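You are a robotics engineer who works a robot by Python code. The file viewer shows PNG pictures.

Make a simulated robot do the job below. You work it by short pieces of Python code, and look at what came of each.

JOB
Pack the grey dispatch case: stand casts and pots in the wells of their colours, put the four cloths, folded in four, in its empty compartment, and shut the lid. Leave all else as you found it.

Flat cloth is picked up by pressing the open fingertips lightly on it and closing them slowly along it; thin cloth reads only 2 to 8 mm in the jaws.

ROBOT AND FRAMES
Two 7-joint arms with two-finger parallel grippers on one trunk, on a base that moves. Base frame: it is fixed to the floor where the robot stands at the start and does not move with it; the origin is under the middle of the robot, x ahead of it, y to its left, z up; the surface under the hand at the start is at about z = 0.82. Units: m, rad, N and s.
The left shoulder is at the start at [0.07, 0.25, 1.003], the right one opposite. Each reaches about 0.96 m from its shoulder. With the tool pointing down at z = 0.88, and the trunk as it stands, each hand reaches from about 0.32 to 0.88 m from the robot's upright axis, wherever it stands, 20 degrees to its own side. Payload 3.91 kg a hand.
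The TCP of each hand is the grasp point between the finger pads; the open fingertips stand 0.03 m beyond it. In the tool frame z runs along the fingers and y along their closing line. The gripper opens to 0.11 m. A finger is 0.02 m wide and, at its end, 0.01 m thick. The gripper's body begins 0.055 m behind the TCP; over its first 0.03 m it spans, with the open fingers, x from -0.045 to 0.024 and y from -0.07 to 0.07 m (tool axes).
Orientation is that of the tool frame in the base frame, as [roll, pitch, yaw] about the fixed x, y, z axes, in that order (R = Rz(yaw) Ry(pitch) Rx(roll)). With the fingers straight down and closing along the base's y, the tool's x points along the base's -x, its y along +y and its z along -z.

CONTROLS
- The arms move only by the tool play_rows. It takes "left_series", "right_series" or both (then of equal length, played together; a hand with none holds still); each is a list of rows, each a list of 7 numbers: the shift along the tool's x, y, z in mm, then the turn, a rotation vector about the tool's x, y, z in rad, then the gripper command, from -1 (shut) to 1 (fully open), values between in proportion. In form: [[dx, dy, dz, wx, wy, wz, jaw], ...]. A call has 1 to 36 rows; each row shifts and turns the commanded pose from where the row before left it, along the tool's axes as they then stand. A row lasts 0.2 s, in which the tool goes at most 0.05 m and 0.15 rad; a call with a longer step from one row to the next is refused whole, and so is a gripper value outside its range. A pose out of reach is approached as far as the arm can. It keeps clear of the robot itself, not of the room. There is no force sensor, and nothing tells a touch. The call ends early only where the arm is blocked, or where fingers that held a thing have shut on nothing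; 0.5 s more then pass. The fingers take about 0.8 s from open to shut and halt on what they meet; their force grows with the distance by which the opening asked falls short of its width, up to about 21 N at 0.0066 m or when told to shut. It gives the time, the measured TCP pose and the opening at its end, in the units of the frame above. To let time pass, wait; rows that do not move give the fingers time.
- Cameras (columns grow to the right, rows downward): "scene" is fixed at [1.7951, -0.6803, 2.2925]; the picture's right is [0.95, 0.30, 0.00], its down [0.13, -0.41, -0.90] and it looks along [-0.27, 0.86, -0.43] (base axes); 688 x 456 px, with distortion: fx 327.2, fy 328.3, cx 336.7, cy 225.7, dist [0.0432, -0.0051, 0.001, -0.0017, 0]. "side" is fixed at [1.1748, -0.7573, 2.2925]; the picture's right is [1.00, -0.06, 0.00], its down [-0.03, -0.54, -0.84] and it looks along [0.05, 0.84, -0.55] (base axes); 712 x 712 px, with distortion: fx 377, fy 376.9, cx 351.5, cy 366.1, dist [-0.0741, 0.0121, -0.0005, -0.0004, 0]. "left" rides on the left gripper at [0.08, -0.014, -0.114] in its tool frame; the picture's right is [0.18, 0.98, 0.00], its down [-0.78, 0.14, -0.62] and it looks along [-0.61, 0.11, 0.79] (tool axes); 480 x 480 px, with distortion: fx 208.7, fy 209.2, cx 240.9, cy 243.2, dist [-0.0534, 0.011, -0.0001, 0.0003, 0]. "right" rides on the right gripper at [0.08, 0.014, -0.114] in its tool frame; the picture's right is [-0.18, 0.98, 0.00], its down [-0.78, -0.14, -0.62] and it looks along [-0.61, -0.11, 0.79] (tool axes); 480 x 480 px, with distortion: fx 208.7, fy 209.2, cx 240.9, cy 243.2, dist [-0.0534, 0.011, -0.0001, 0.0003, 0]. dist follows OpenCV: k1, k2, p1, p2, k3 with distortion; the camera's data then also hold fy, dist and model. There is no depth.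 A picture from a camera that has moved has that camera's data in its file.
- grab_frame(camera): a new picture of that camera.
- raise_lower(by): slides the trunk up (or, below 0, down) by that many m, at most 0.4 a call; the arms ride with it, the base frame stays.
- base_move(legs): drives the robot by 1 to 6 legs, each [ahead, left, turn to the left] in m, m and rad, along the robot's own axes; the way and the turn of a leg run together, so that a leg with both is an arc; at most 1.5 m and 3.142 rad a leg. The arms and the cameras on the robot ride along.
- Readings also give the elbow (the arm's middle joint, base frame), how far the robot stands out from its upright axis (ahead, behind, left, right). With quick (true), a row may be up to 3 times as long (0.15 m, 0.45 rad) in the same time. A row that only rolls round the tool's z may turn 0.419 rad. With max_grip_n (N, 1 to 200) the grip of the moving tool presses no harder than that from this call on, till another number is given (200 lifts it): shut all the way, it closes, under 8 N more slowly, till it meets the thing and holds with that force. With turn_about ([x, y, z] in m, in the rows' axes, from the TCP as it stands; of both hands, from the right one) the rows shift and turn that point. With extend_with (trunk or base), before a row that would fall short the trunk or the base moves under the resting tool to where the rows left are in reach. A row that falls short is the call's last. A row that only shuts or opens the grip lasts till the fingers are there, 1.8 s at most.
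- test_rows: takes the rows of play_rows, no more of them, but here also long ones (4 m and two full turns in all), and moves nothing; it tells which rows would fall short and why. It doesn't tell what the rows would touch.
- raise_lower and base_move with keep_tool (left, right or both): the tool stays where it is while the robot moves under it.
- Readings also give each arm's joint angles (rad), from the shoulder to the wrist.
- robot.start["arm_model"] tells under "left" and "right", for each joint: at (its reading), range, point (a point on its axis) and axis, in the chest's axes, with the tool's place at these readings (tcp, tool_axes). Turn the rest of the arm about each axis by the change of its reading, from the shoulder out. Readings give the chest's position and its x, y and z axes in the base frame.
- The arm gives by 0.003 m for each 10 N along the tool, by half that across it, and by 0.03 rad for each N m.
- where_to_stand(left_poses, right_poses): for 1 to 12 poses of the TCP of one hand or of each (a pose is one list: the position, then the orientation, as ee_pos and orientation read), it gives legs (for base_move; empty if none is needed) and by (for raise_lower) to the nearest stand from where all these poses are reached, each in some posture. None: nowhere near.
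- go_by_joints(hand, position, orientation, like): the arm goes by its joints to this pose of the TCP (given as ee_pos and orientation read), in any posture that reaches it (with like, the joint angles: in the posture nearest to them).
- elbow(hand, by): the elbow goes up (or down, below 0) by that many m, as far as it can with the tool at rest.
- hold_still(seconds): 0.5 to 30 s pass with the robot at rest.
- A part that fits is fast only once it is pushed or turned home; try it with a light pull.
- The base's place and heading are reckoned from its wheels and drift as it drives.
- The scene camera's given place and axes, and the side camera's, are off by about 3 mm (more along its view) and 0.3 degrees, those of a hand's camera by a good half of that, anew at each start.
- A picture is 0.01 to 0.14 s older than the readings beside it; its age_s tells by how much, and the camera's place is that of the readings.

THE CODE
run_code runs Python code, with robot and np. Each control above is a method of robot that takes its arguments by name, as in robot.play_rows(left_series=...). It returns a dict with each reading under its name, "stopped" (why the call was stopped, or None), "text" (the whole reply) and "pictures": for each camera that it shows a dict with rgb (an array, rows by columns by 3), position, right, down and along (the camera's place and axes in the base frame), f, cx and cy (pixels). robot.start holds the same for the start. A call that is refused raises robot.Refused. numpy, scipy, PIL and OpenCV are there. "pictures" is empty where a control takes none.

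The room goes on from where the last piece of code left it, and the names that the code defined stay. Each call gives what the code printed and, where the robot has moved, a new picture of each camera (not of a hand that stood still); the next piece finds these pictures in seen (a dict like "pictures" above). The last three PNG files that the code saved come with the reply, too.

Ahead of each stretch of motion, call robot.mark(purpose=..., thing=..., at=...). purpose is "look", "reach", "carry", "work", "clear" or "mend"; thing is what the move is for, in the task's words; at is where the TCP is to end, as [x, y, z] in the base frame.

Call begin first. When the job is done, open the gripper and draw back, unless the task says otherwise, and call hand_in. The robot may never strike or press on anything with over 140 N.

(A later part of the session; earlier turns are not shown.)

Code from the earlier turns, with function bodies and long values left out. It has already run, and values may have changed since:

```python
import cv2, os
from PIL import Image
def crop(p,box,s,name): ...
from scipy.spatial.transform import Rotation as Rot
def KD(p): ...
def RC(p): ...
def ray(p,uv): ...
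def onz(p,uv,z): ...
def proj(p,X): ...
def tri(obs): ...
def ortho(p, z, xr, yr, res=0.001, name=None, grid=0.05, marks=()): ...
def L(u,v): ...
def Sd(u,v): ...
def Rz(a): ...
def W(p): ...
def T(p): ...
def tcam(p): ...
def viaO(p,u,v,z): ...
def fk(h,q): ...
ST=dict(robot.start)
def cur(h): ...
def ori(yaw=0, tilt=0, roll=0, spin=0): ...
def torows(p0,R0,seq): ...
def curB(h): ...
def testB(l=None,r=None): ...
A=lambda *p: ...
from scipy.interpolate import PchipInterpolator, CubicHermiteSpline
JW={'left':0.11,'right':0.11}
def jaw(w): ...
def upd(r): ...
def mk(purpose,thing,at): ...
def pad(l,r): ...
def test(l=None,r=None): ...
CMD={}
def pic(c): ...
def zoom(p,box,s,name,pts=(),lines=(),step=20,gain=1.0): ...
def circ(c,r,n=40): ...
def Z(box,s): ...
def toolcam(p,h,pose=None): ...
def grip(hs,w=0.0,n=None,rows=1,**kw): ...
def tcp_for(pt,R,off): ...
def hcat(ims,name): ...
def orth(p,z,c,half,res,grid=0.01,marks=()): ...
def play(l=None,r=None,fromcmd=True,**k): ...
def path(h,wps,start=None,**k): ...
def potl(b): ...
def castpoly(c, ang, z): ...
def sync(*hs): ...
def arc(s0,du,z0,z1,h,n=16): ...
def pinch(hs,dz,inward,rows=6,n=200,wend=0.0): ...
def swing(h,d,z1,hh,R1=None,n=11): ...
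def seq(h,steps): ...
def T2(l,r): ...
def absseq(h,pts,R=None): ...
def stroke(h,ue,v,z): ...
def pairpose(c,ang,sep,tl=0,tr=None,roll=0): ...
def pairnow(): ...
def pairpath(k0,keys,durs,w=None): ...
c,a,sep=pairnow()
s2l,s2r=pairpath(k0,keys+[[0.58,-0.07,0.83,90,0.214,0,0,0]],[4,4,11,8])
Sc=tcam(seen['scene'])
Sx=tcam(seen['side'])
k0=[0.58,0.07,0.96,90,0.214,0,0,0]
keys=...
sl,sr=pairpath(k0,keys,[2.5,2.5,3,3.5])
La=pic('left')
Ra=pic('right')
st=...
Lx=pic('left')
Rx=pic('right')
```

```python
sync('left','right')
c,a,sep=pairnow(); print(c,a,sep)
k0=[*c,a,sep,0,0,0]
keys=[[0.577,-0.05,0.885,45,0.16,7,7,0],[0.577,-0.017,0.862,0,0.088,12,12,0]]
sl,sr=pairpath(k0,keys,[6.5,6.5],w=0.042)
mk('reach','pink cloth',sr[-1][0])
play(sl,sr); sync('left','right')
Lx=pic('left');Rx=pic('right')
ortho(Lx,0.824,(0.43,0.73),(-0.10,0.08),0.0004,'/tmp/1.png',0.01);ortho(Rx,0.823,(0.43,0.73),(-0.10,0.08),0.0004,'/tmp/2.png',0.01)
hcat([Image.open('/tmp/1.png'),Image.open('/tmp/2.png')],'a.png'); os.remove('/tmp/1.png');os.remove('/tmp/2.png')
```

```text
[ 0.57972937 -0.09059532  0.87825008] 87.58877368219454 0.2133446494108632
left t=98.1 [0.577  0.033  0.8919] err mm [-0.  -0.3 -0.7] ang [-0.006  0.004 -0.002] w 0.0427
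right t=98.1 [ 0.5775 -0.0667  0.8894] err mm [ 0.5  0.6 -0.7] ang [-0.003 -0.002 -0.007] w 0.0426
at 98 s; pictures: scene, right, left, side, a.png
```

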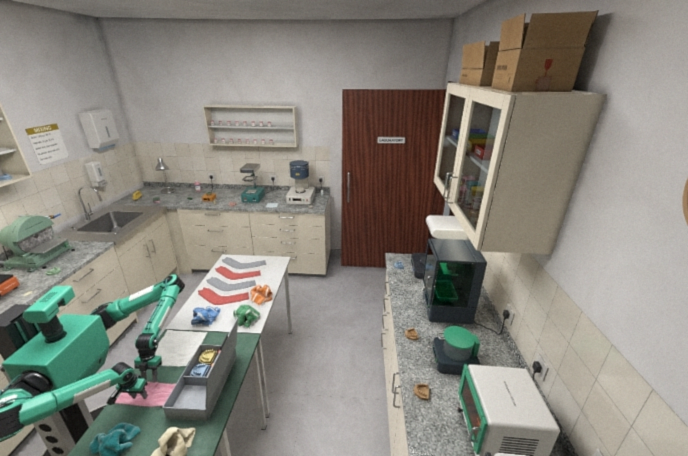

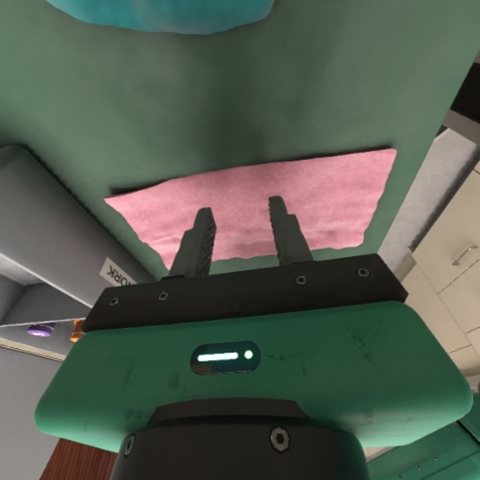

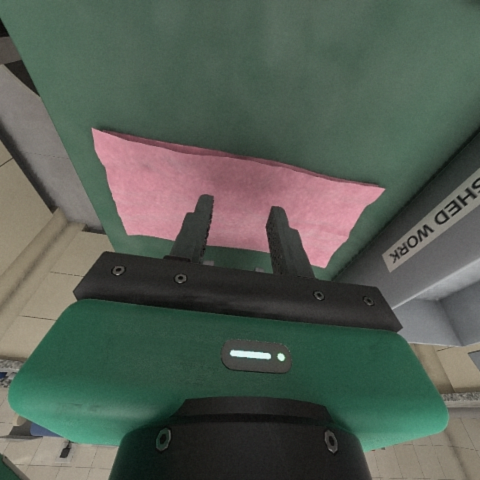

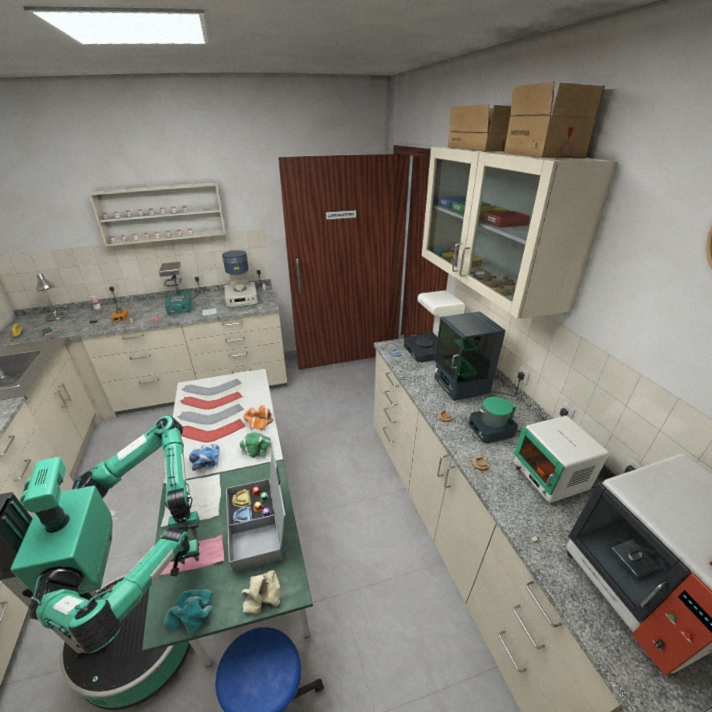

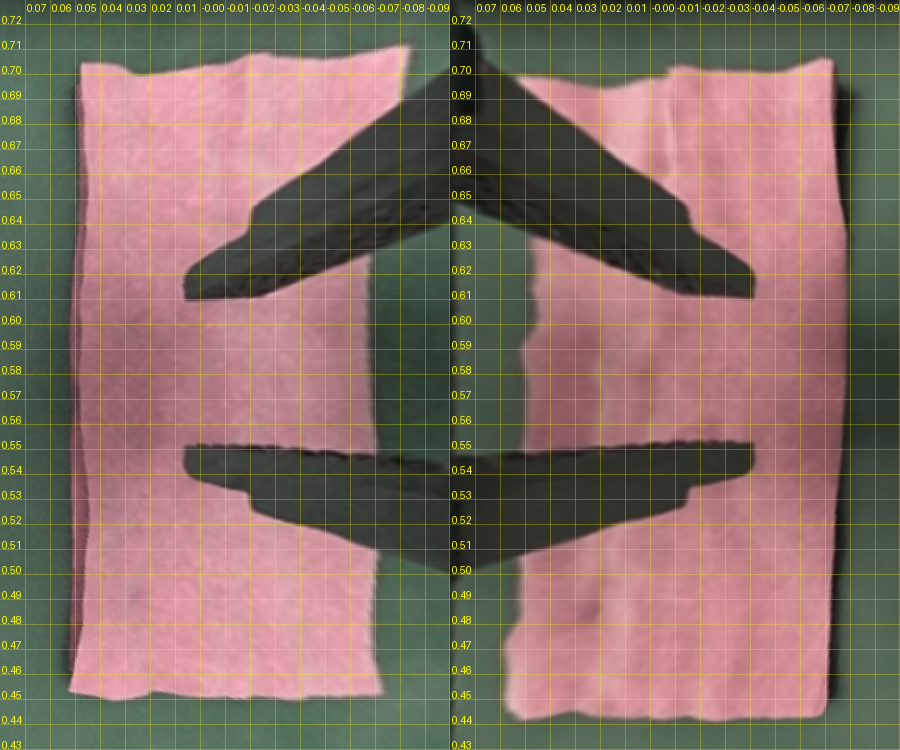

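```python
RL12=ori(-90,12);RR12=ori(90,12)
def tip(p,R): return np.array(p,float)-0.03*R[:,2]
def down(tl,Rl,tr,Rr):
    gl=tip(tl,Rl);gr=tip(tr,Rr)
    sl=path('left',[(gl+[0,0,0.012],Rl),(gl,Rl,None,0.006)],v=0.025); sr=path('right',[(gr+[0,0,0.012],Rr),(gr,Rr,None,0.006)],v=0.025,n=len(sl))
    if len(sr)>len(sl): sl=path('left',[(gl+[0,0,0.012],Rl),(gl,Rl,None,0.006)],v=0.025,n=len(sr))
    play(sl,sr)
mk('work','pink cloth',tip([0.573,-0.058,0.823],RR12))
down([0.5775,0.030,0.8236],RL12,[0.573,-0.058,0.8226],RR12)
pinch(['left','right'],{'left':-0.001,'right':-0.001},{'left':[0,0,0],'right':[0,0,0]},rows=7)
Lx=pic('left');Rx=pic('right')
hcat([zoom(Lx,(100,140,400,280),2.4,None),zoom(Rx,(90,140,390,280),2.4,None)],'a.png')
```

```text
left t=100.3 [0.5778 0.0358 0.8531] err mm [ 0.3 -0.4  0.2] ang [ 0.007 -0.004 -0.002] w 0.0417
right t=100.3 [ 0.5732 -0.0638  0.852 ] err mm [0.2 0.4 0.1] ang [ 0.001 -0.     0.004] w 0.0426
left t=103.7 [0.5776 0.0363 0.8524] err mm [0.1 0.  0.5] ang [ 0.    -0.    -0.001] w 0.0023
right t=103.7 [ 0.5731 -0.0645  0.8518] err mm [ 0.1 -0.3  0.9] ang [ 0.002 -0.002  0.003] w 0.0022
at 104 s; pictures: scene, right, left, side, a.png
```

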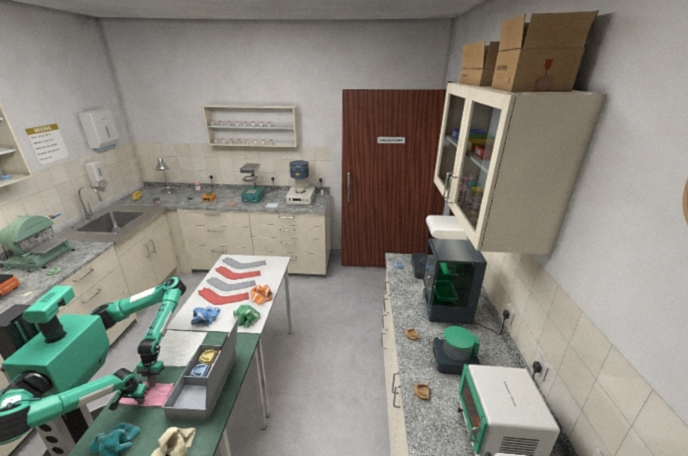

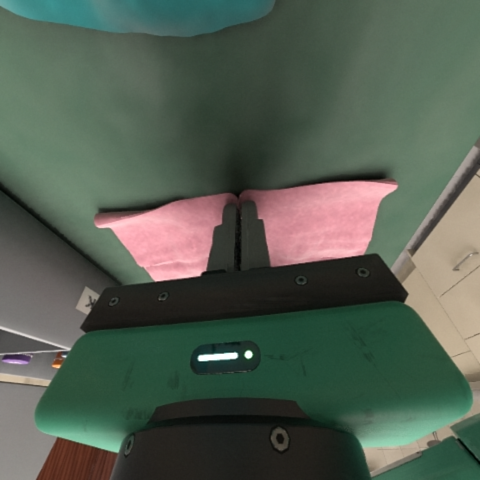

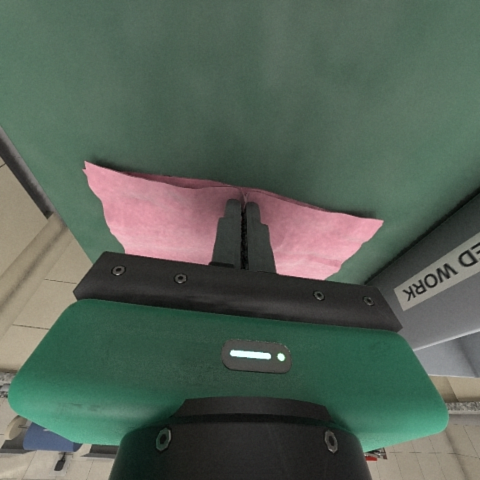

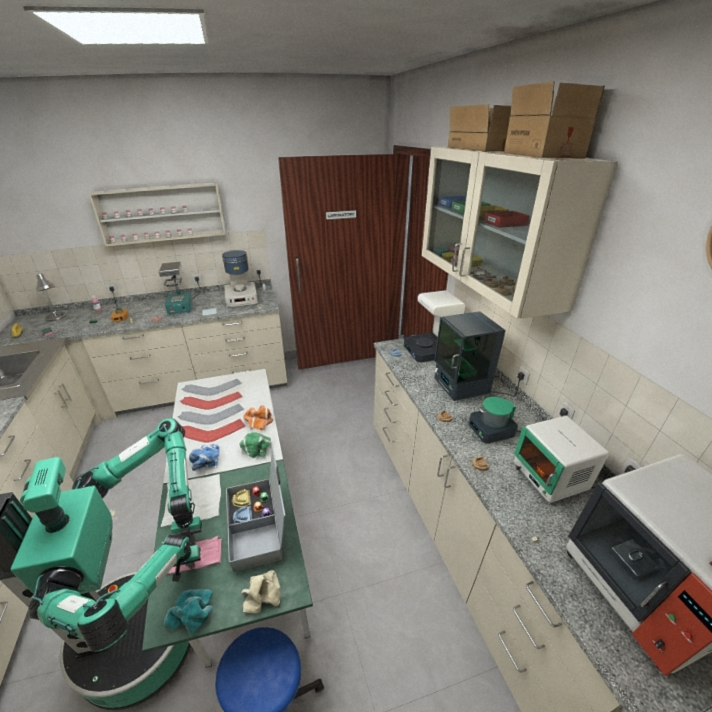

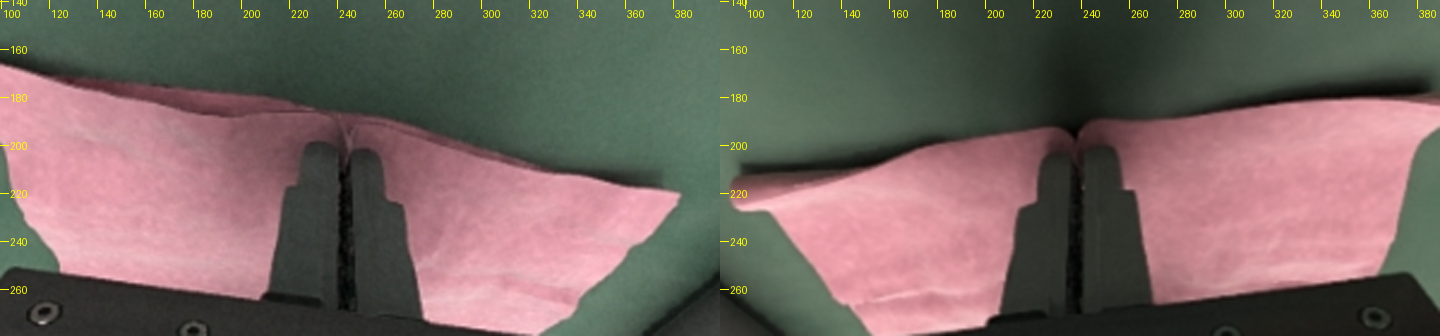

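```python
c,a,sep=pairnow(); print(c,a,sep)
k0=[*c,0,0.088,12,12,0]
sl,sr=pairpath(k0,[[c[0],c[1],0.885,0,0.088,12,12,0]],[3.5])
mk('carry','pink cloth',tip([0.80,-0.09,0.835],RR12))
play(sl,sr)
Lx=pic('left');Rx=pic('right')
hcat([zoom(Lx,(130,100,370,280),3,None),zoom(Rx,(120,100,360,280),3,None)],'a.png')
```

```text
[ 0.57525 -0.014    0.8221 ] -2.9273479917409104 0.08811498170004917
left t=105.0 [0.5777 0.036  0.9147] err mm [ 0.2 -0.3 -0.1] ang [ 0.     0.002 -0.   ] w 0.0023
right t=105.0 [ 0.5732 -0.0645  0.9142] err mm [ 0.2 -0.3  0.4] ang [ 0.002 -0.     0.004] w 0.0022
at 105 s; pictures: scene, right, left, side, a.png
```

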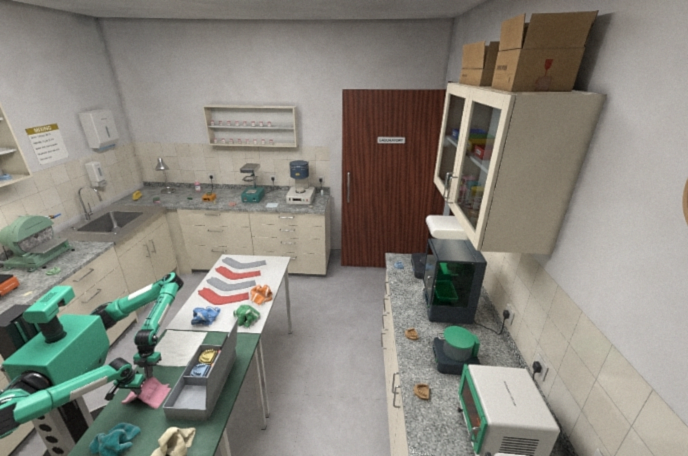

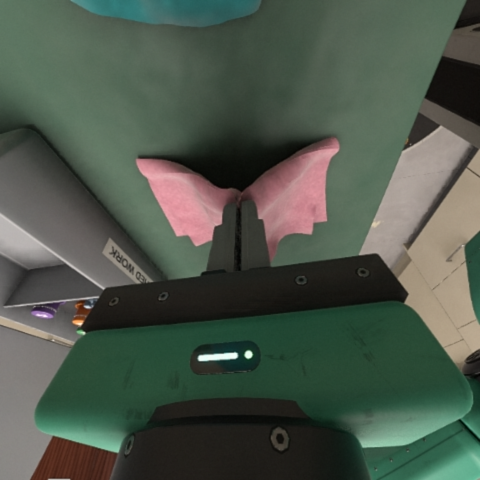

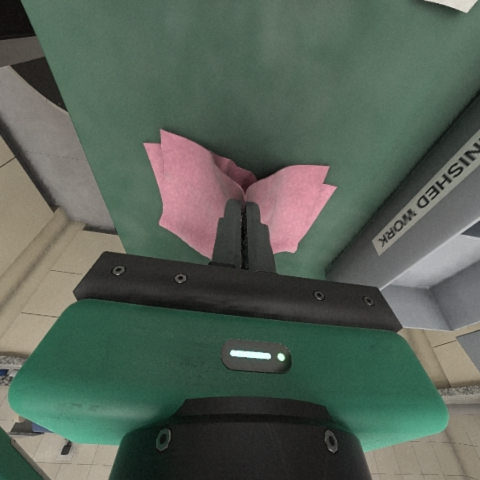

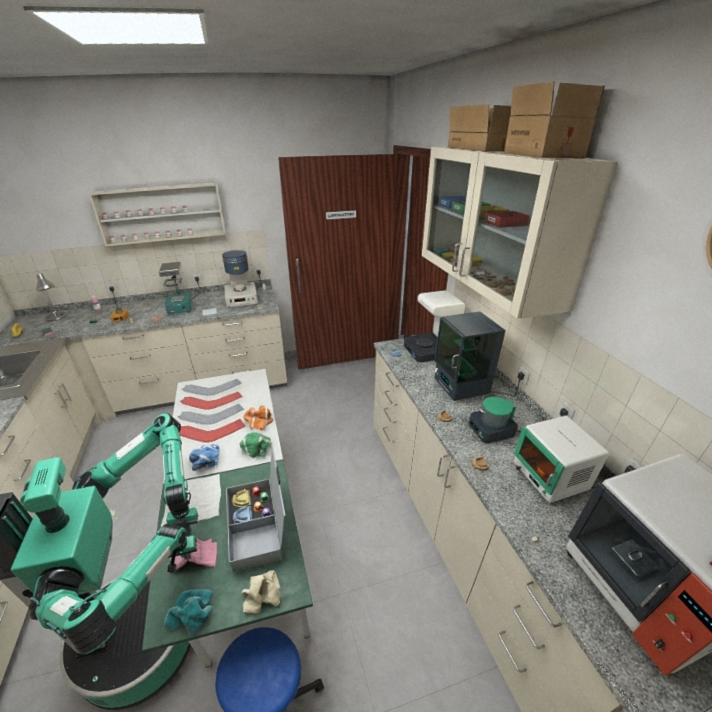

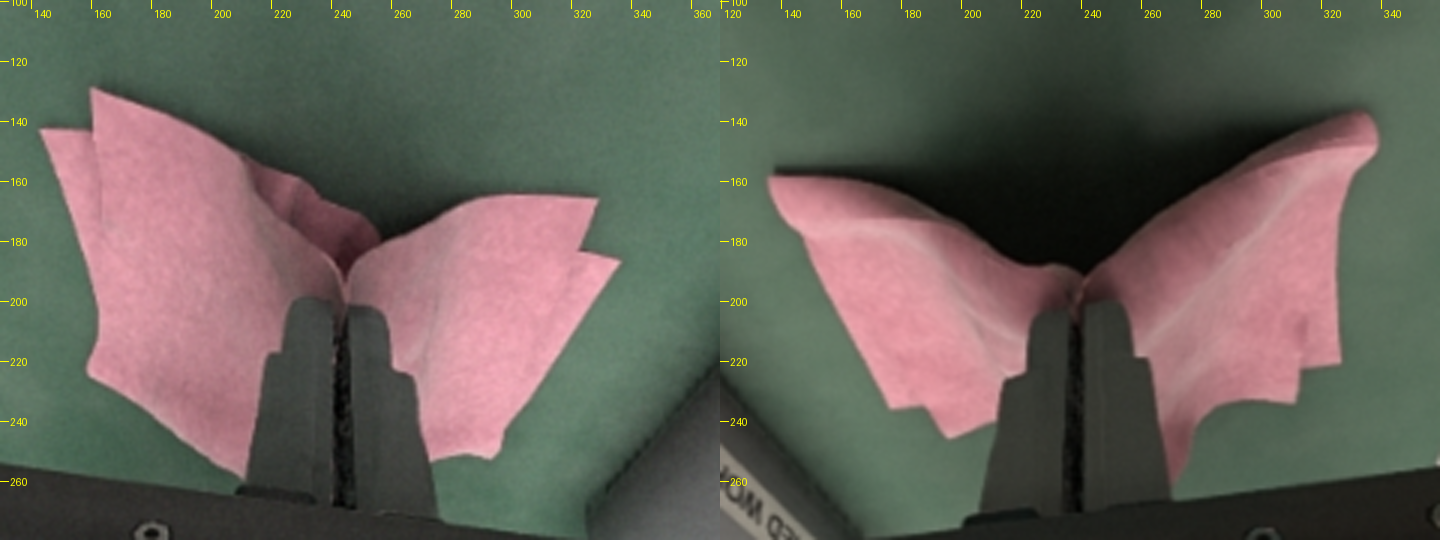

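```python
Sc=tcam(seen['scene']);Sx=tcam(seen['side'])
zoom(Lx,(185,130,295,220),12,'a.png',gain=1.7,step=10)
zoom(Rx,(185,140,295,230),12,'b.png',gain=2.0,step=10)
hcat([zoom(Sc,(110,360,180,420),10,None,gain=1.2),zoom(Sx,(160,520,230,580),10,None,gain=1.2)],'c.png')
```

```text
at 105 s; pictures: a.png, b.png, c.png
```

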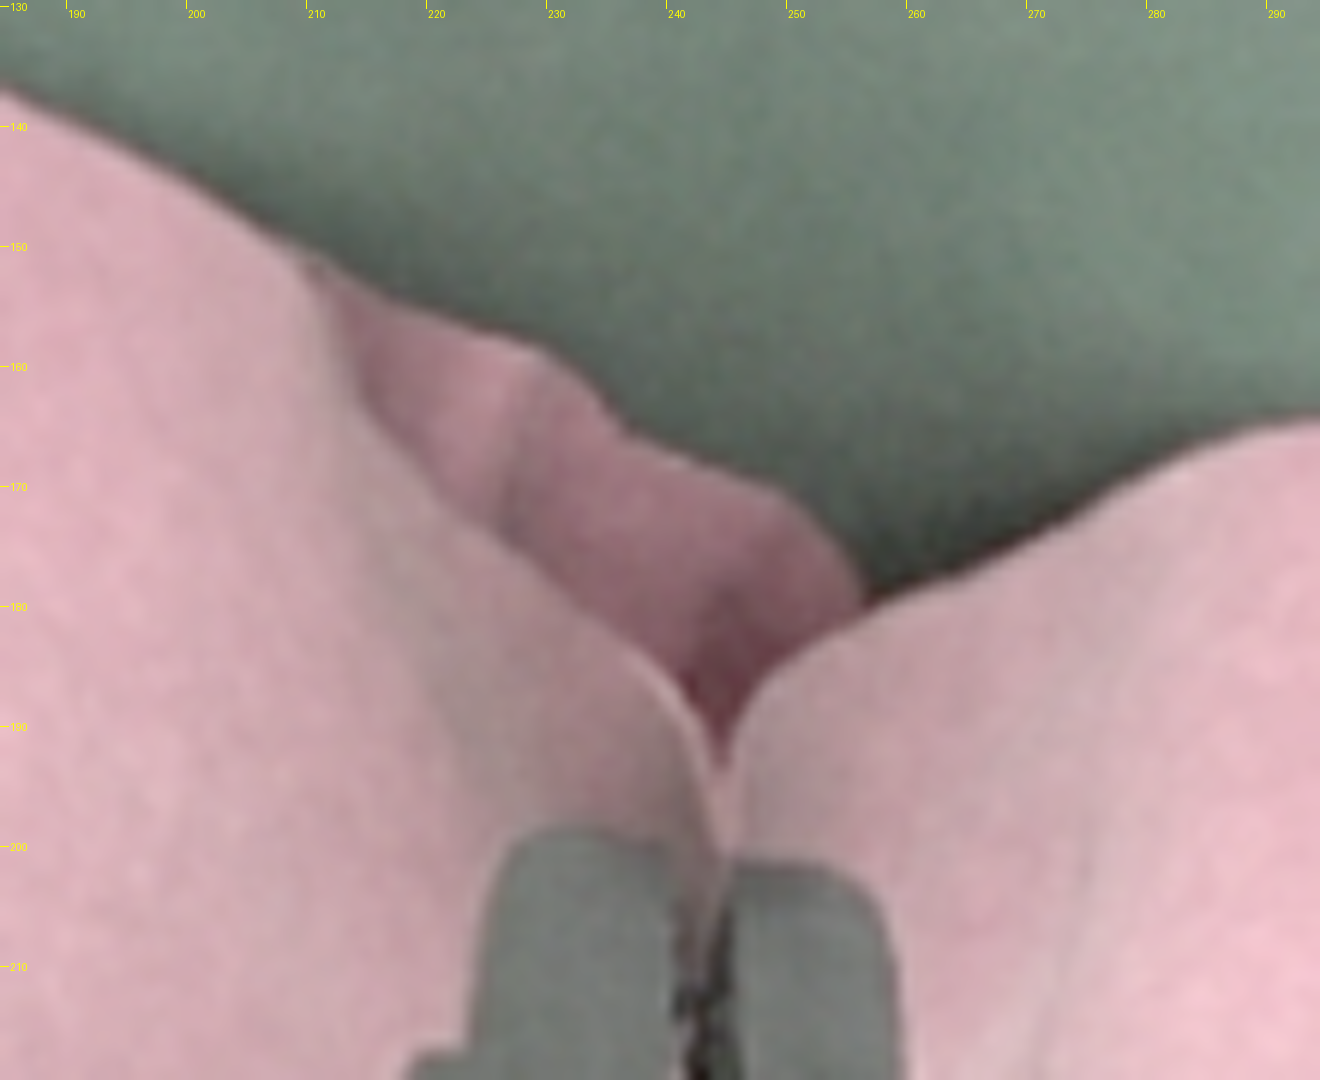

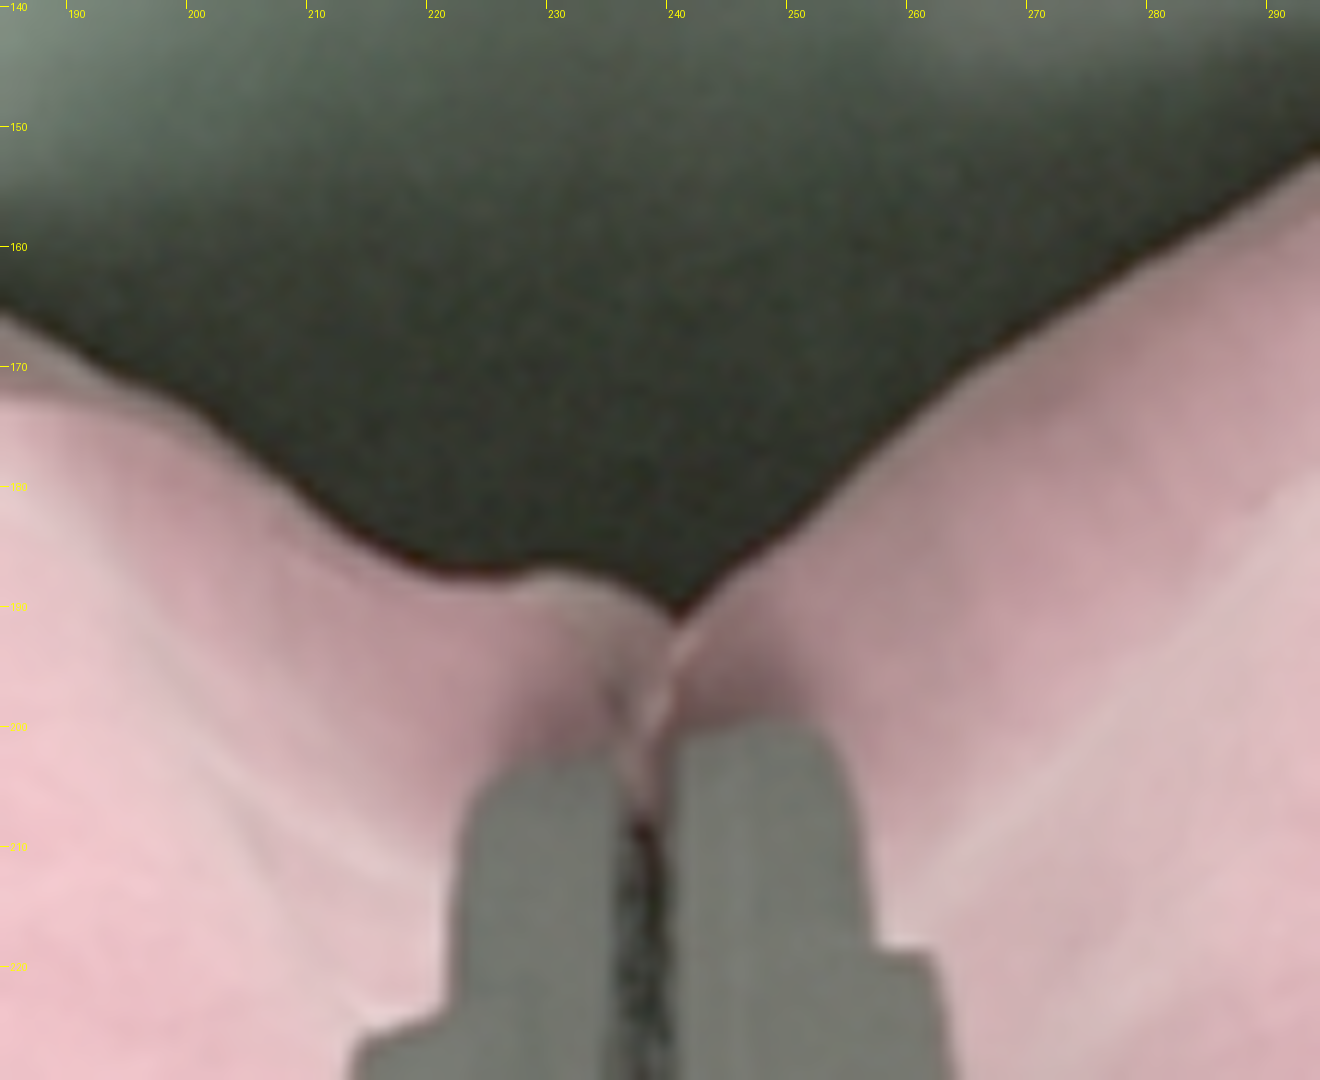

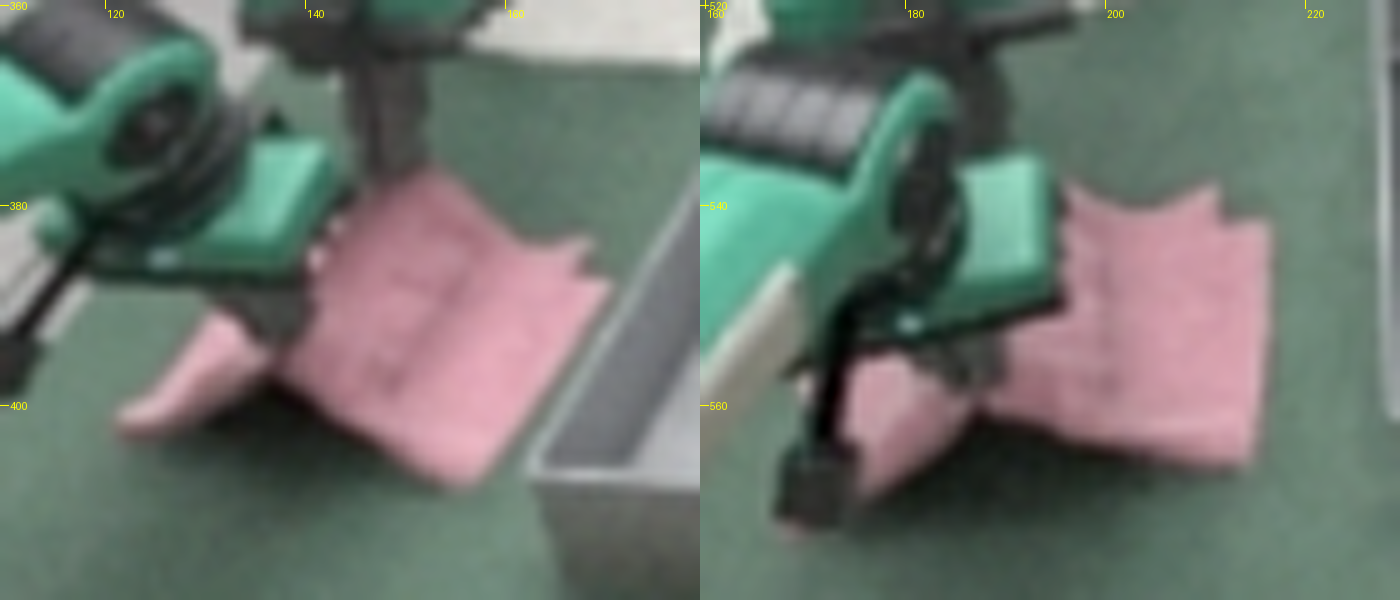

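```python
Lp=dict(Lx); Lp['position']=Lx['position']-[0,0,0.0623]
for uv in[(85,162),(83,171),(383,220),(375,217),(240,186),(200,178),(200,188)]: print(uv,onz(Lp,uv,0.824).round(4))
Rp_=dict(Rx); Rp_['position']=Rx['position']-[0,0,0.0624]
for uv in[(95,218),(397,184)]: print(uv,onz(Rp_,uv,0.828).round(4))
for uv in[(143,142),(160,128),(328,166),(336,186),(210,151),(229,158),(250,171),(256,179)]: print('now',uv,onz(Lx,uv,0.823).round(4))
```

```text
(85, 162) [0.4685 0.0508 0.824 ]
(83, 171) [0.4644 0.0433 0.824 ]
(383, 220) [0.6901 0.0449 0.824 ]
(375, 217) [0.6818 0.0464 0.824 ]
(240, 186) [0.5731 0.052  0.824 ]
(200, 178) [0.5453 0.0529 0.824 ]
(200, 188) [0.5456 0.0447 0.824 ]
(95, 218) [ 0.6824 -0.08    0.828 ]
(397, 184) [ 0.4614 -0.0668  0.828 ]
now (143, 142) [0.4828 0.0381 0.823 ]
now (160, 128) [0.4998 0.0535 0.823 ]
now (328, 166) [0.6566 0.0486 0.823 ]
now (336, 186) [0.6754 0.0297 0.823 ]
now (210, 151) [0.5441 0.0408 0.823 ]
now (229, 158) [0.5624 0.0374 0.823 ]
now (250, 171) [0.5846 0.028  0.823 ]
now (256, 179) [0.5924 0.0204 0.823 ]
at 105 s; pictures: none, as the robot has not moved
```

```python
c,a,sep=pairnow()
k0=[*c,0,0.088,12,12,0]
sl,sr=pairpath(k0,[[c[0],c[1]-0.014,0.85,0,0.088,12,12,0],[c[0],c[1]-0.02,0.829,0,0.088,12,12,0]],[3,3])
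mk('mend','pink cloth',sr[-1][0])
play(sl,sr)
Lx=pic('left');Rx=pic('right')
hcat([zoom(Lx,(90,120,390,280),2.4,None),zoom(Rx,(90,120,390,280),2.4,None)],'a.png')
def two(Lx,Rx,xr,yr,res,name,zl=0.824,zr=0.823,grid=0.01):
    ims=[]
    for p,z in((Lx,zl),(Rx,zr)):
        ortho(p,z,xr,yr,res,'/tmp/1.png',grid); ims.append(Image.open('/tmp/1.png').copy()); os.remove('/tmp/1.png')
    hcat(ims,name)
two(Lx,Rx,(0.43,0.73),(-0.12,0.08),0.0004,'b.png')
```

```text
left t=106.6 [0.5777 0.0163 0.8587] err mm [ 0.2  0.1 -0.1] ang [ 0.    -0.    -0.001] w 0.0023
right t=106.6 [ 0.5731 -0.0844  0.8588] err mm [ 0.1 -0.2  1. ] ang [ 0.004 -0.001  0.004] w 0.0022
at 107 s; pictures: scene, right, left, side, a.png, b.png
```

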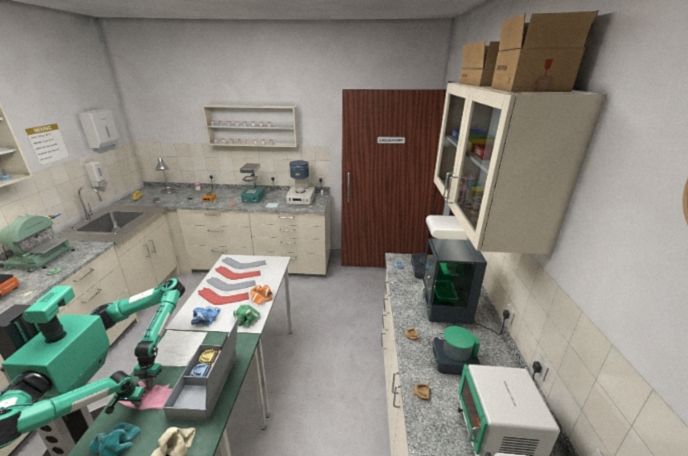

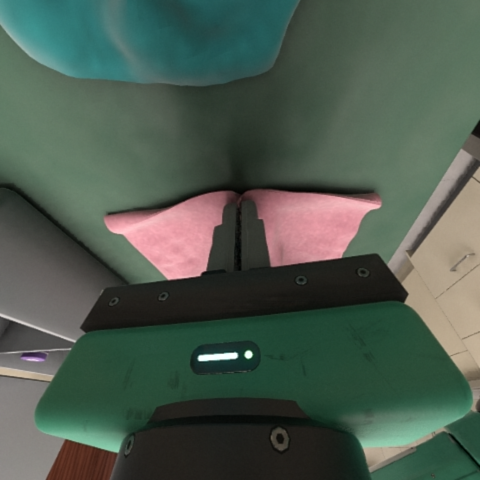

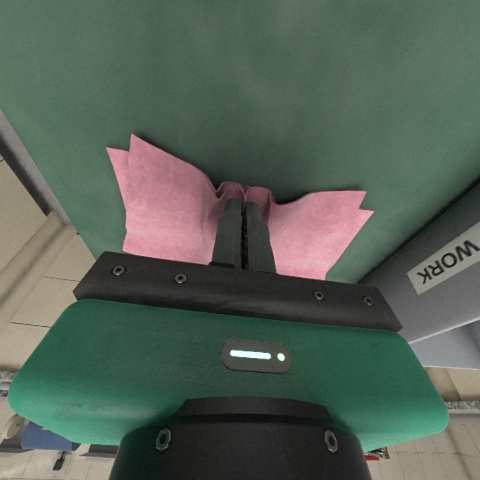

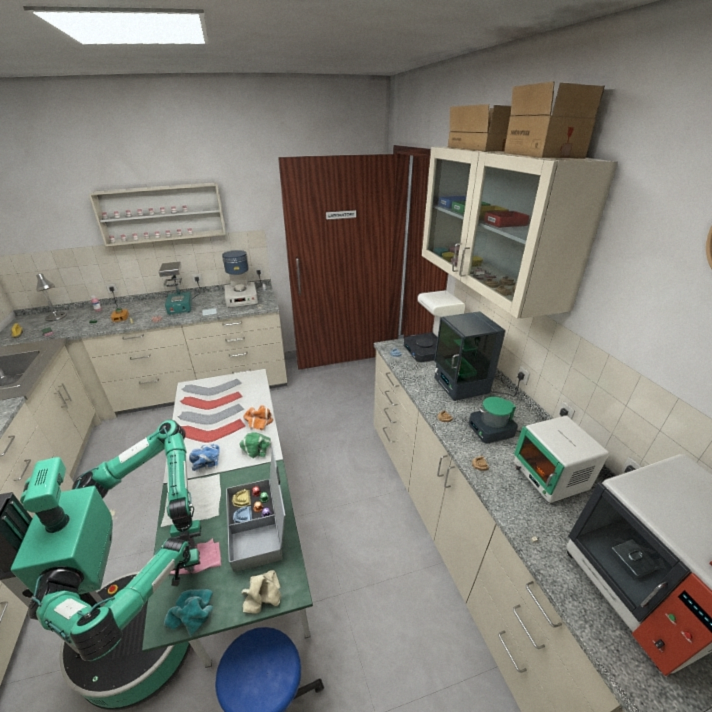

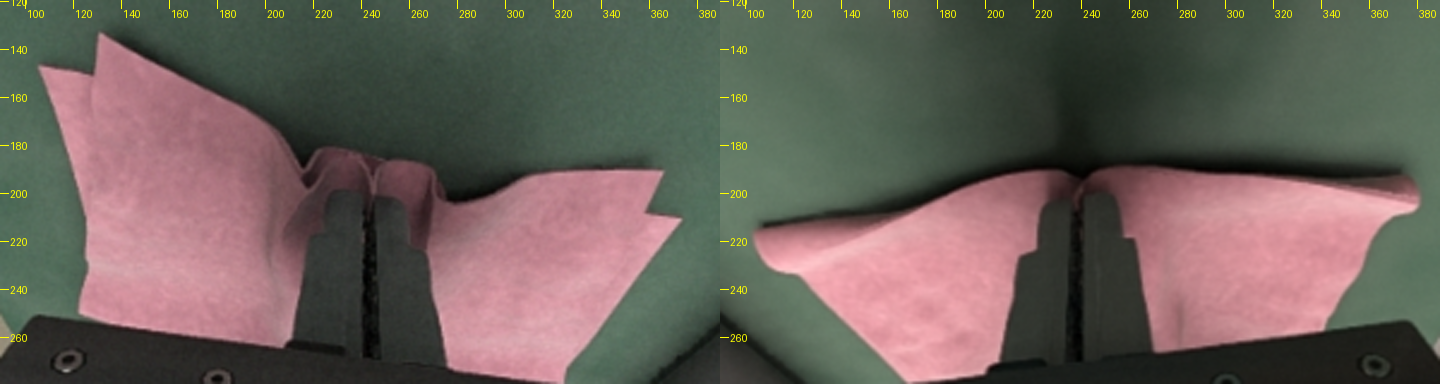

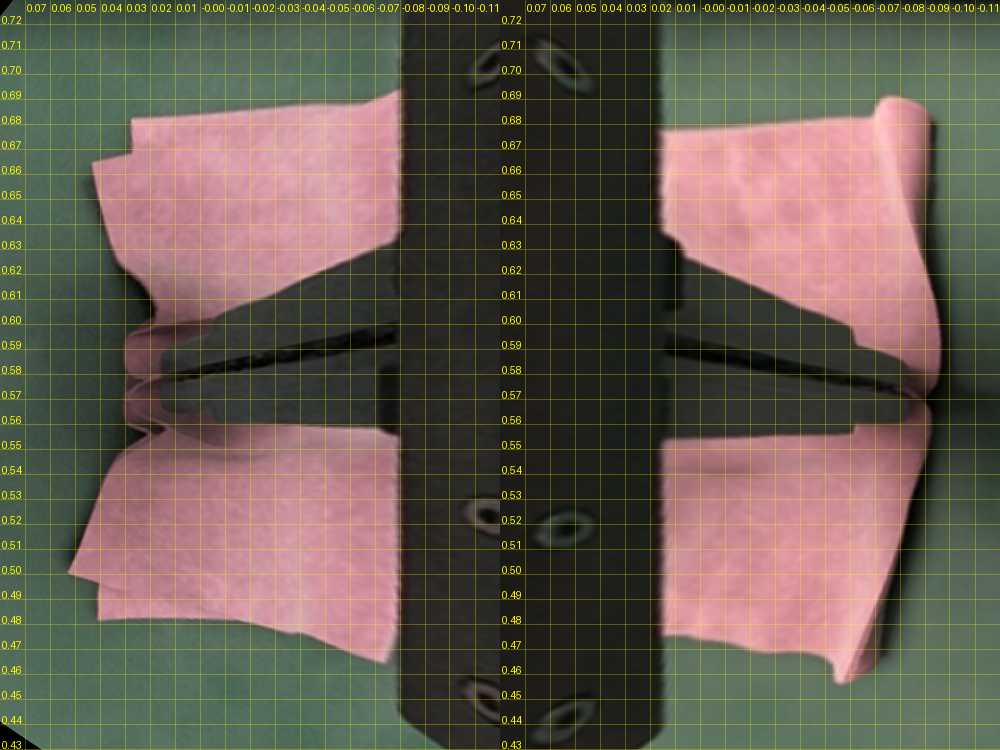

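```python
mk('mend','pink cloth',CMD['right'][0])
st=[((0,0,-0.005),0.0),((0,0,-0.005),0.012),((0,0,-0.005),0.024),((0,0,-0.005),0.036),((0,0,0.004),0.038)]
play(seq('left',st),seq('right',st),check=False)
c,a,sep=pairnow()
k0=[*c,0,0.088,12,12,0]
sl,sr=pairpath(k0,[[c[0],c[1],0.865,5,0.095,11,11,0],[0.576,-0.055,0.875,45,0.16,6,6,0],[0.576,-0.068,0.868,90,0.205,0,0,0]],[2.5,5.5,6.5],w=0.03)
play(sl,sr); sync('left','right')
Lx=pic('left');Rx=pic('right')
two(Lx,Rx,(0.43,0.73),(-0.13,0.08),0.00035,'b.png',0.826,0.825)
```

```text
left t=122.6 [0.5775 0.0159 0.863 ] err mm [ 0.  -0.4  0.2] ang [ 0.003  0.001 -0.002] w 0.0363
right t=122.6 [ 0.5731 -0.0843  0.862 ] err mm [ 0.1 -0.1  0.2] ang [-0.003  0.004  0.003] w 0.039
left t=126.9 [ 0.4734 -0.0652  0.8978] err mm [-0.1  0.6 -0.7] ang [ 0.006 -0.002 -0.001] w 0.0302
right t=126.9 [ 0.6786 -0.0703  0.898 ] err mm [ 0.1 -0.   0.5] ang [ 0.001  0.004 -0.   ] w 0.0301
at 127 s; pictures: scene, right, left, side, b.png
```

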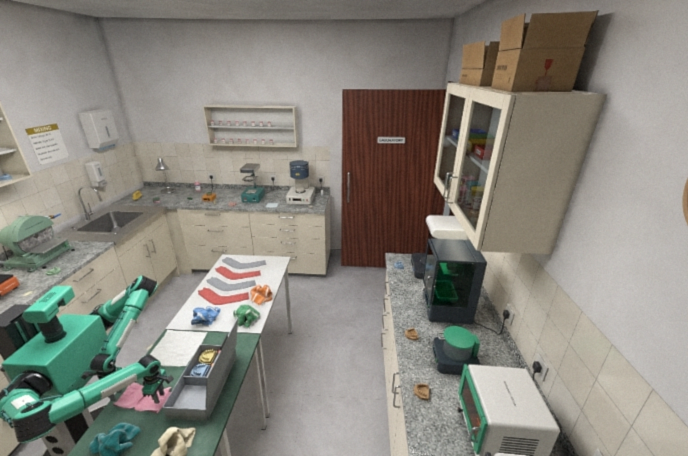

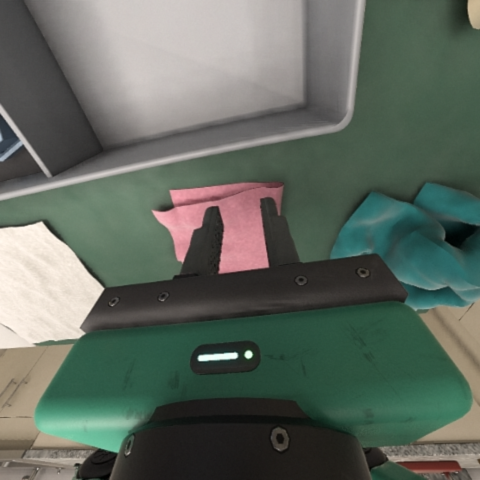

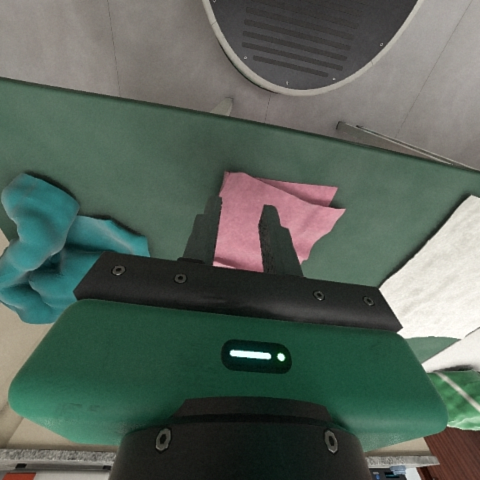

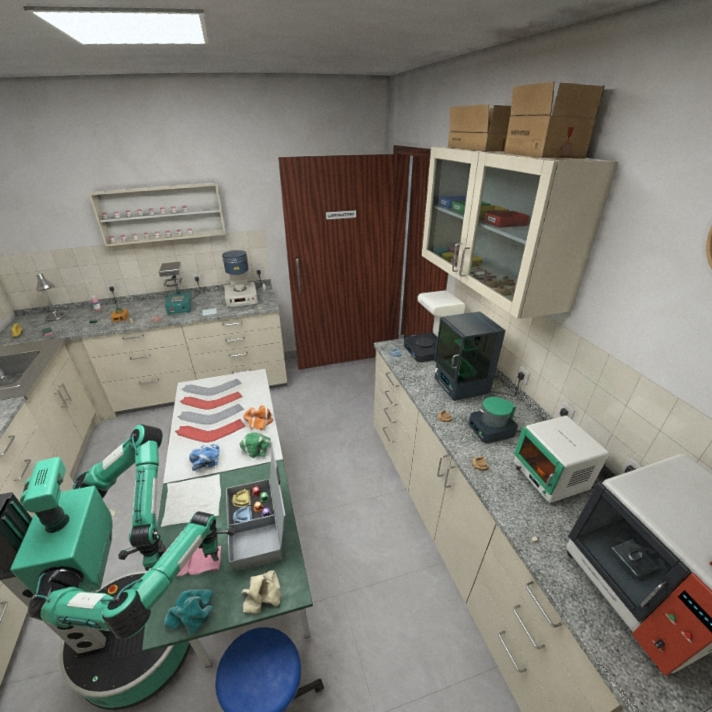

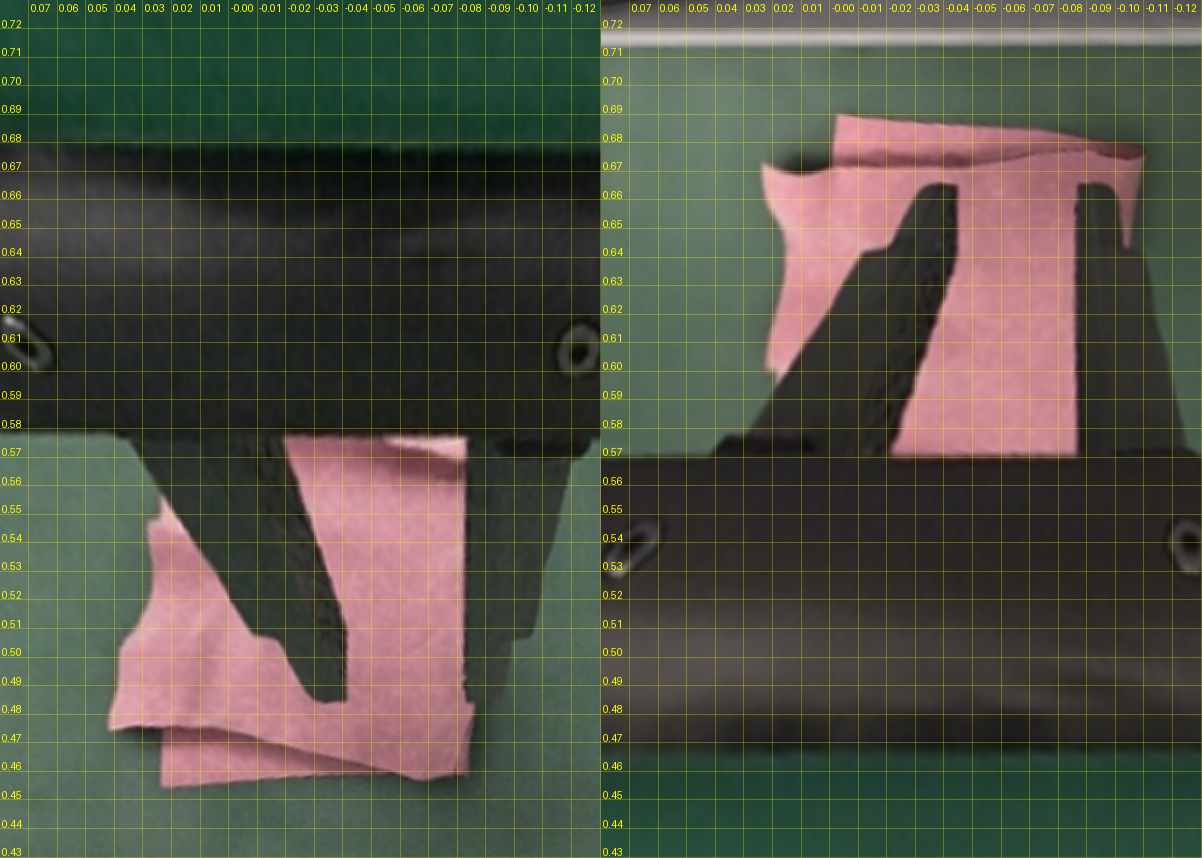

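```python
Rn=ori(-5,0); Rf=ori(175,0)
mk('mend','pink cloth',[0.657,-0.0915,0.851])
gl=np.array([0.479,-0.0705,0.8513]); gr=np.array([0.657,-0.0915,0.8503])
sl=path('left',[(gl+[0,0,0.016],Rn,0.024),(gl,Rn,None,0.006)],v=0.02); sr=path('right',[(gr+[0,0,0.016],Rf,0.024),(gr,Rf,None,0.006)],v=0.02,n=len(sl))
play(sl,sr)
La=pic('left');Ra=pic('right')
pinch(['left','right'],{'left':-0.001,'right':-0.001},{'left':[0,0,0],'right':[0,0,0]},rows=4)
Lx=pic('left');Rx=pic('right')
hcat([zoom(La,(190,150,360,270),4,None),zoom(Ra,(130,150,300,270),4,None)],'a.png')
hcat([zoom(Lx,(190,150,360,270),4,None),zoom(Rx,(130,150,300,270),4,None)],'b.png')
```

```text
left t=128.6 [ 0.479  -0.0706  0.8523] err mm [ 0.  -0.1  1. ] ang [-0.001 -0.002  0.004] w 0.0243
right t=128.6 [ 0.6569 -0.0911  0.8509] err mm [-0.1  0.4  0.6] ang [ 0.004 -0.002  0.004] w 0.0241
left t=130.7 [ 0.4788 -0.0707  0.8523] err mm [-0.2 -0.2  2. ] ang [0.001 0.003 0.004] w 0.0029
right t=130.7 [ 0.6568 -0.0911  0.8509] err mm [-0.2  0.4  1.6] ang [ 0.003 -0.002  0.005] w 0.0021
at 131 s; pictures: scene, right, left, side, a.png, b.png
```

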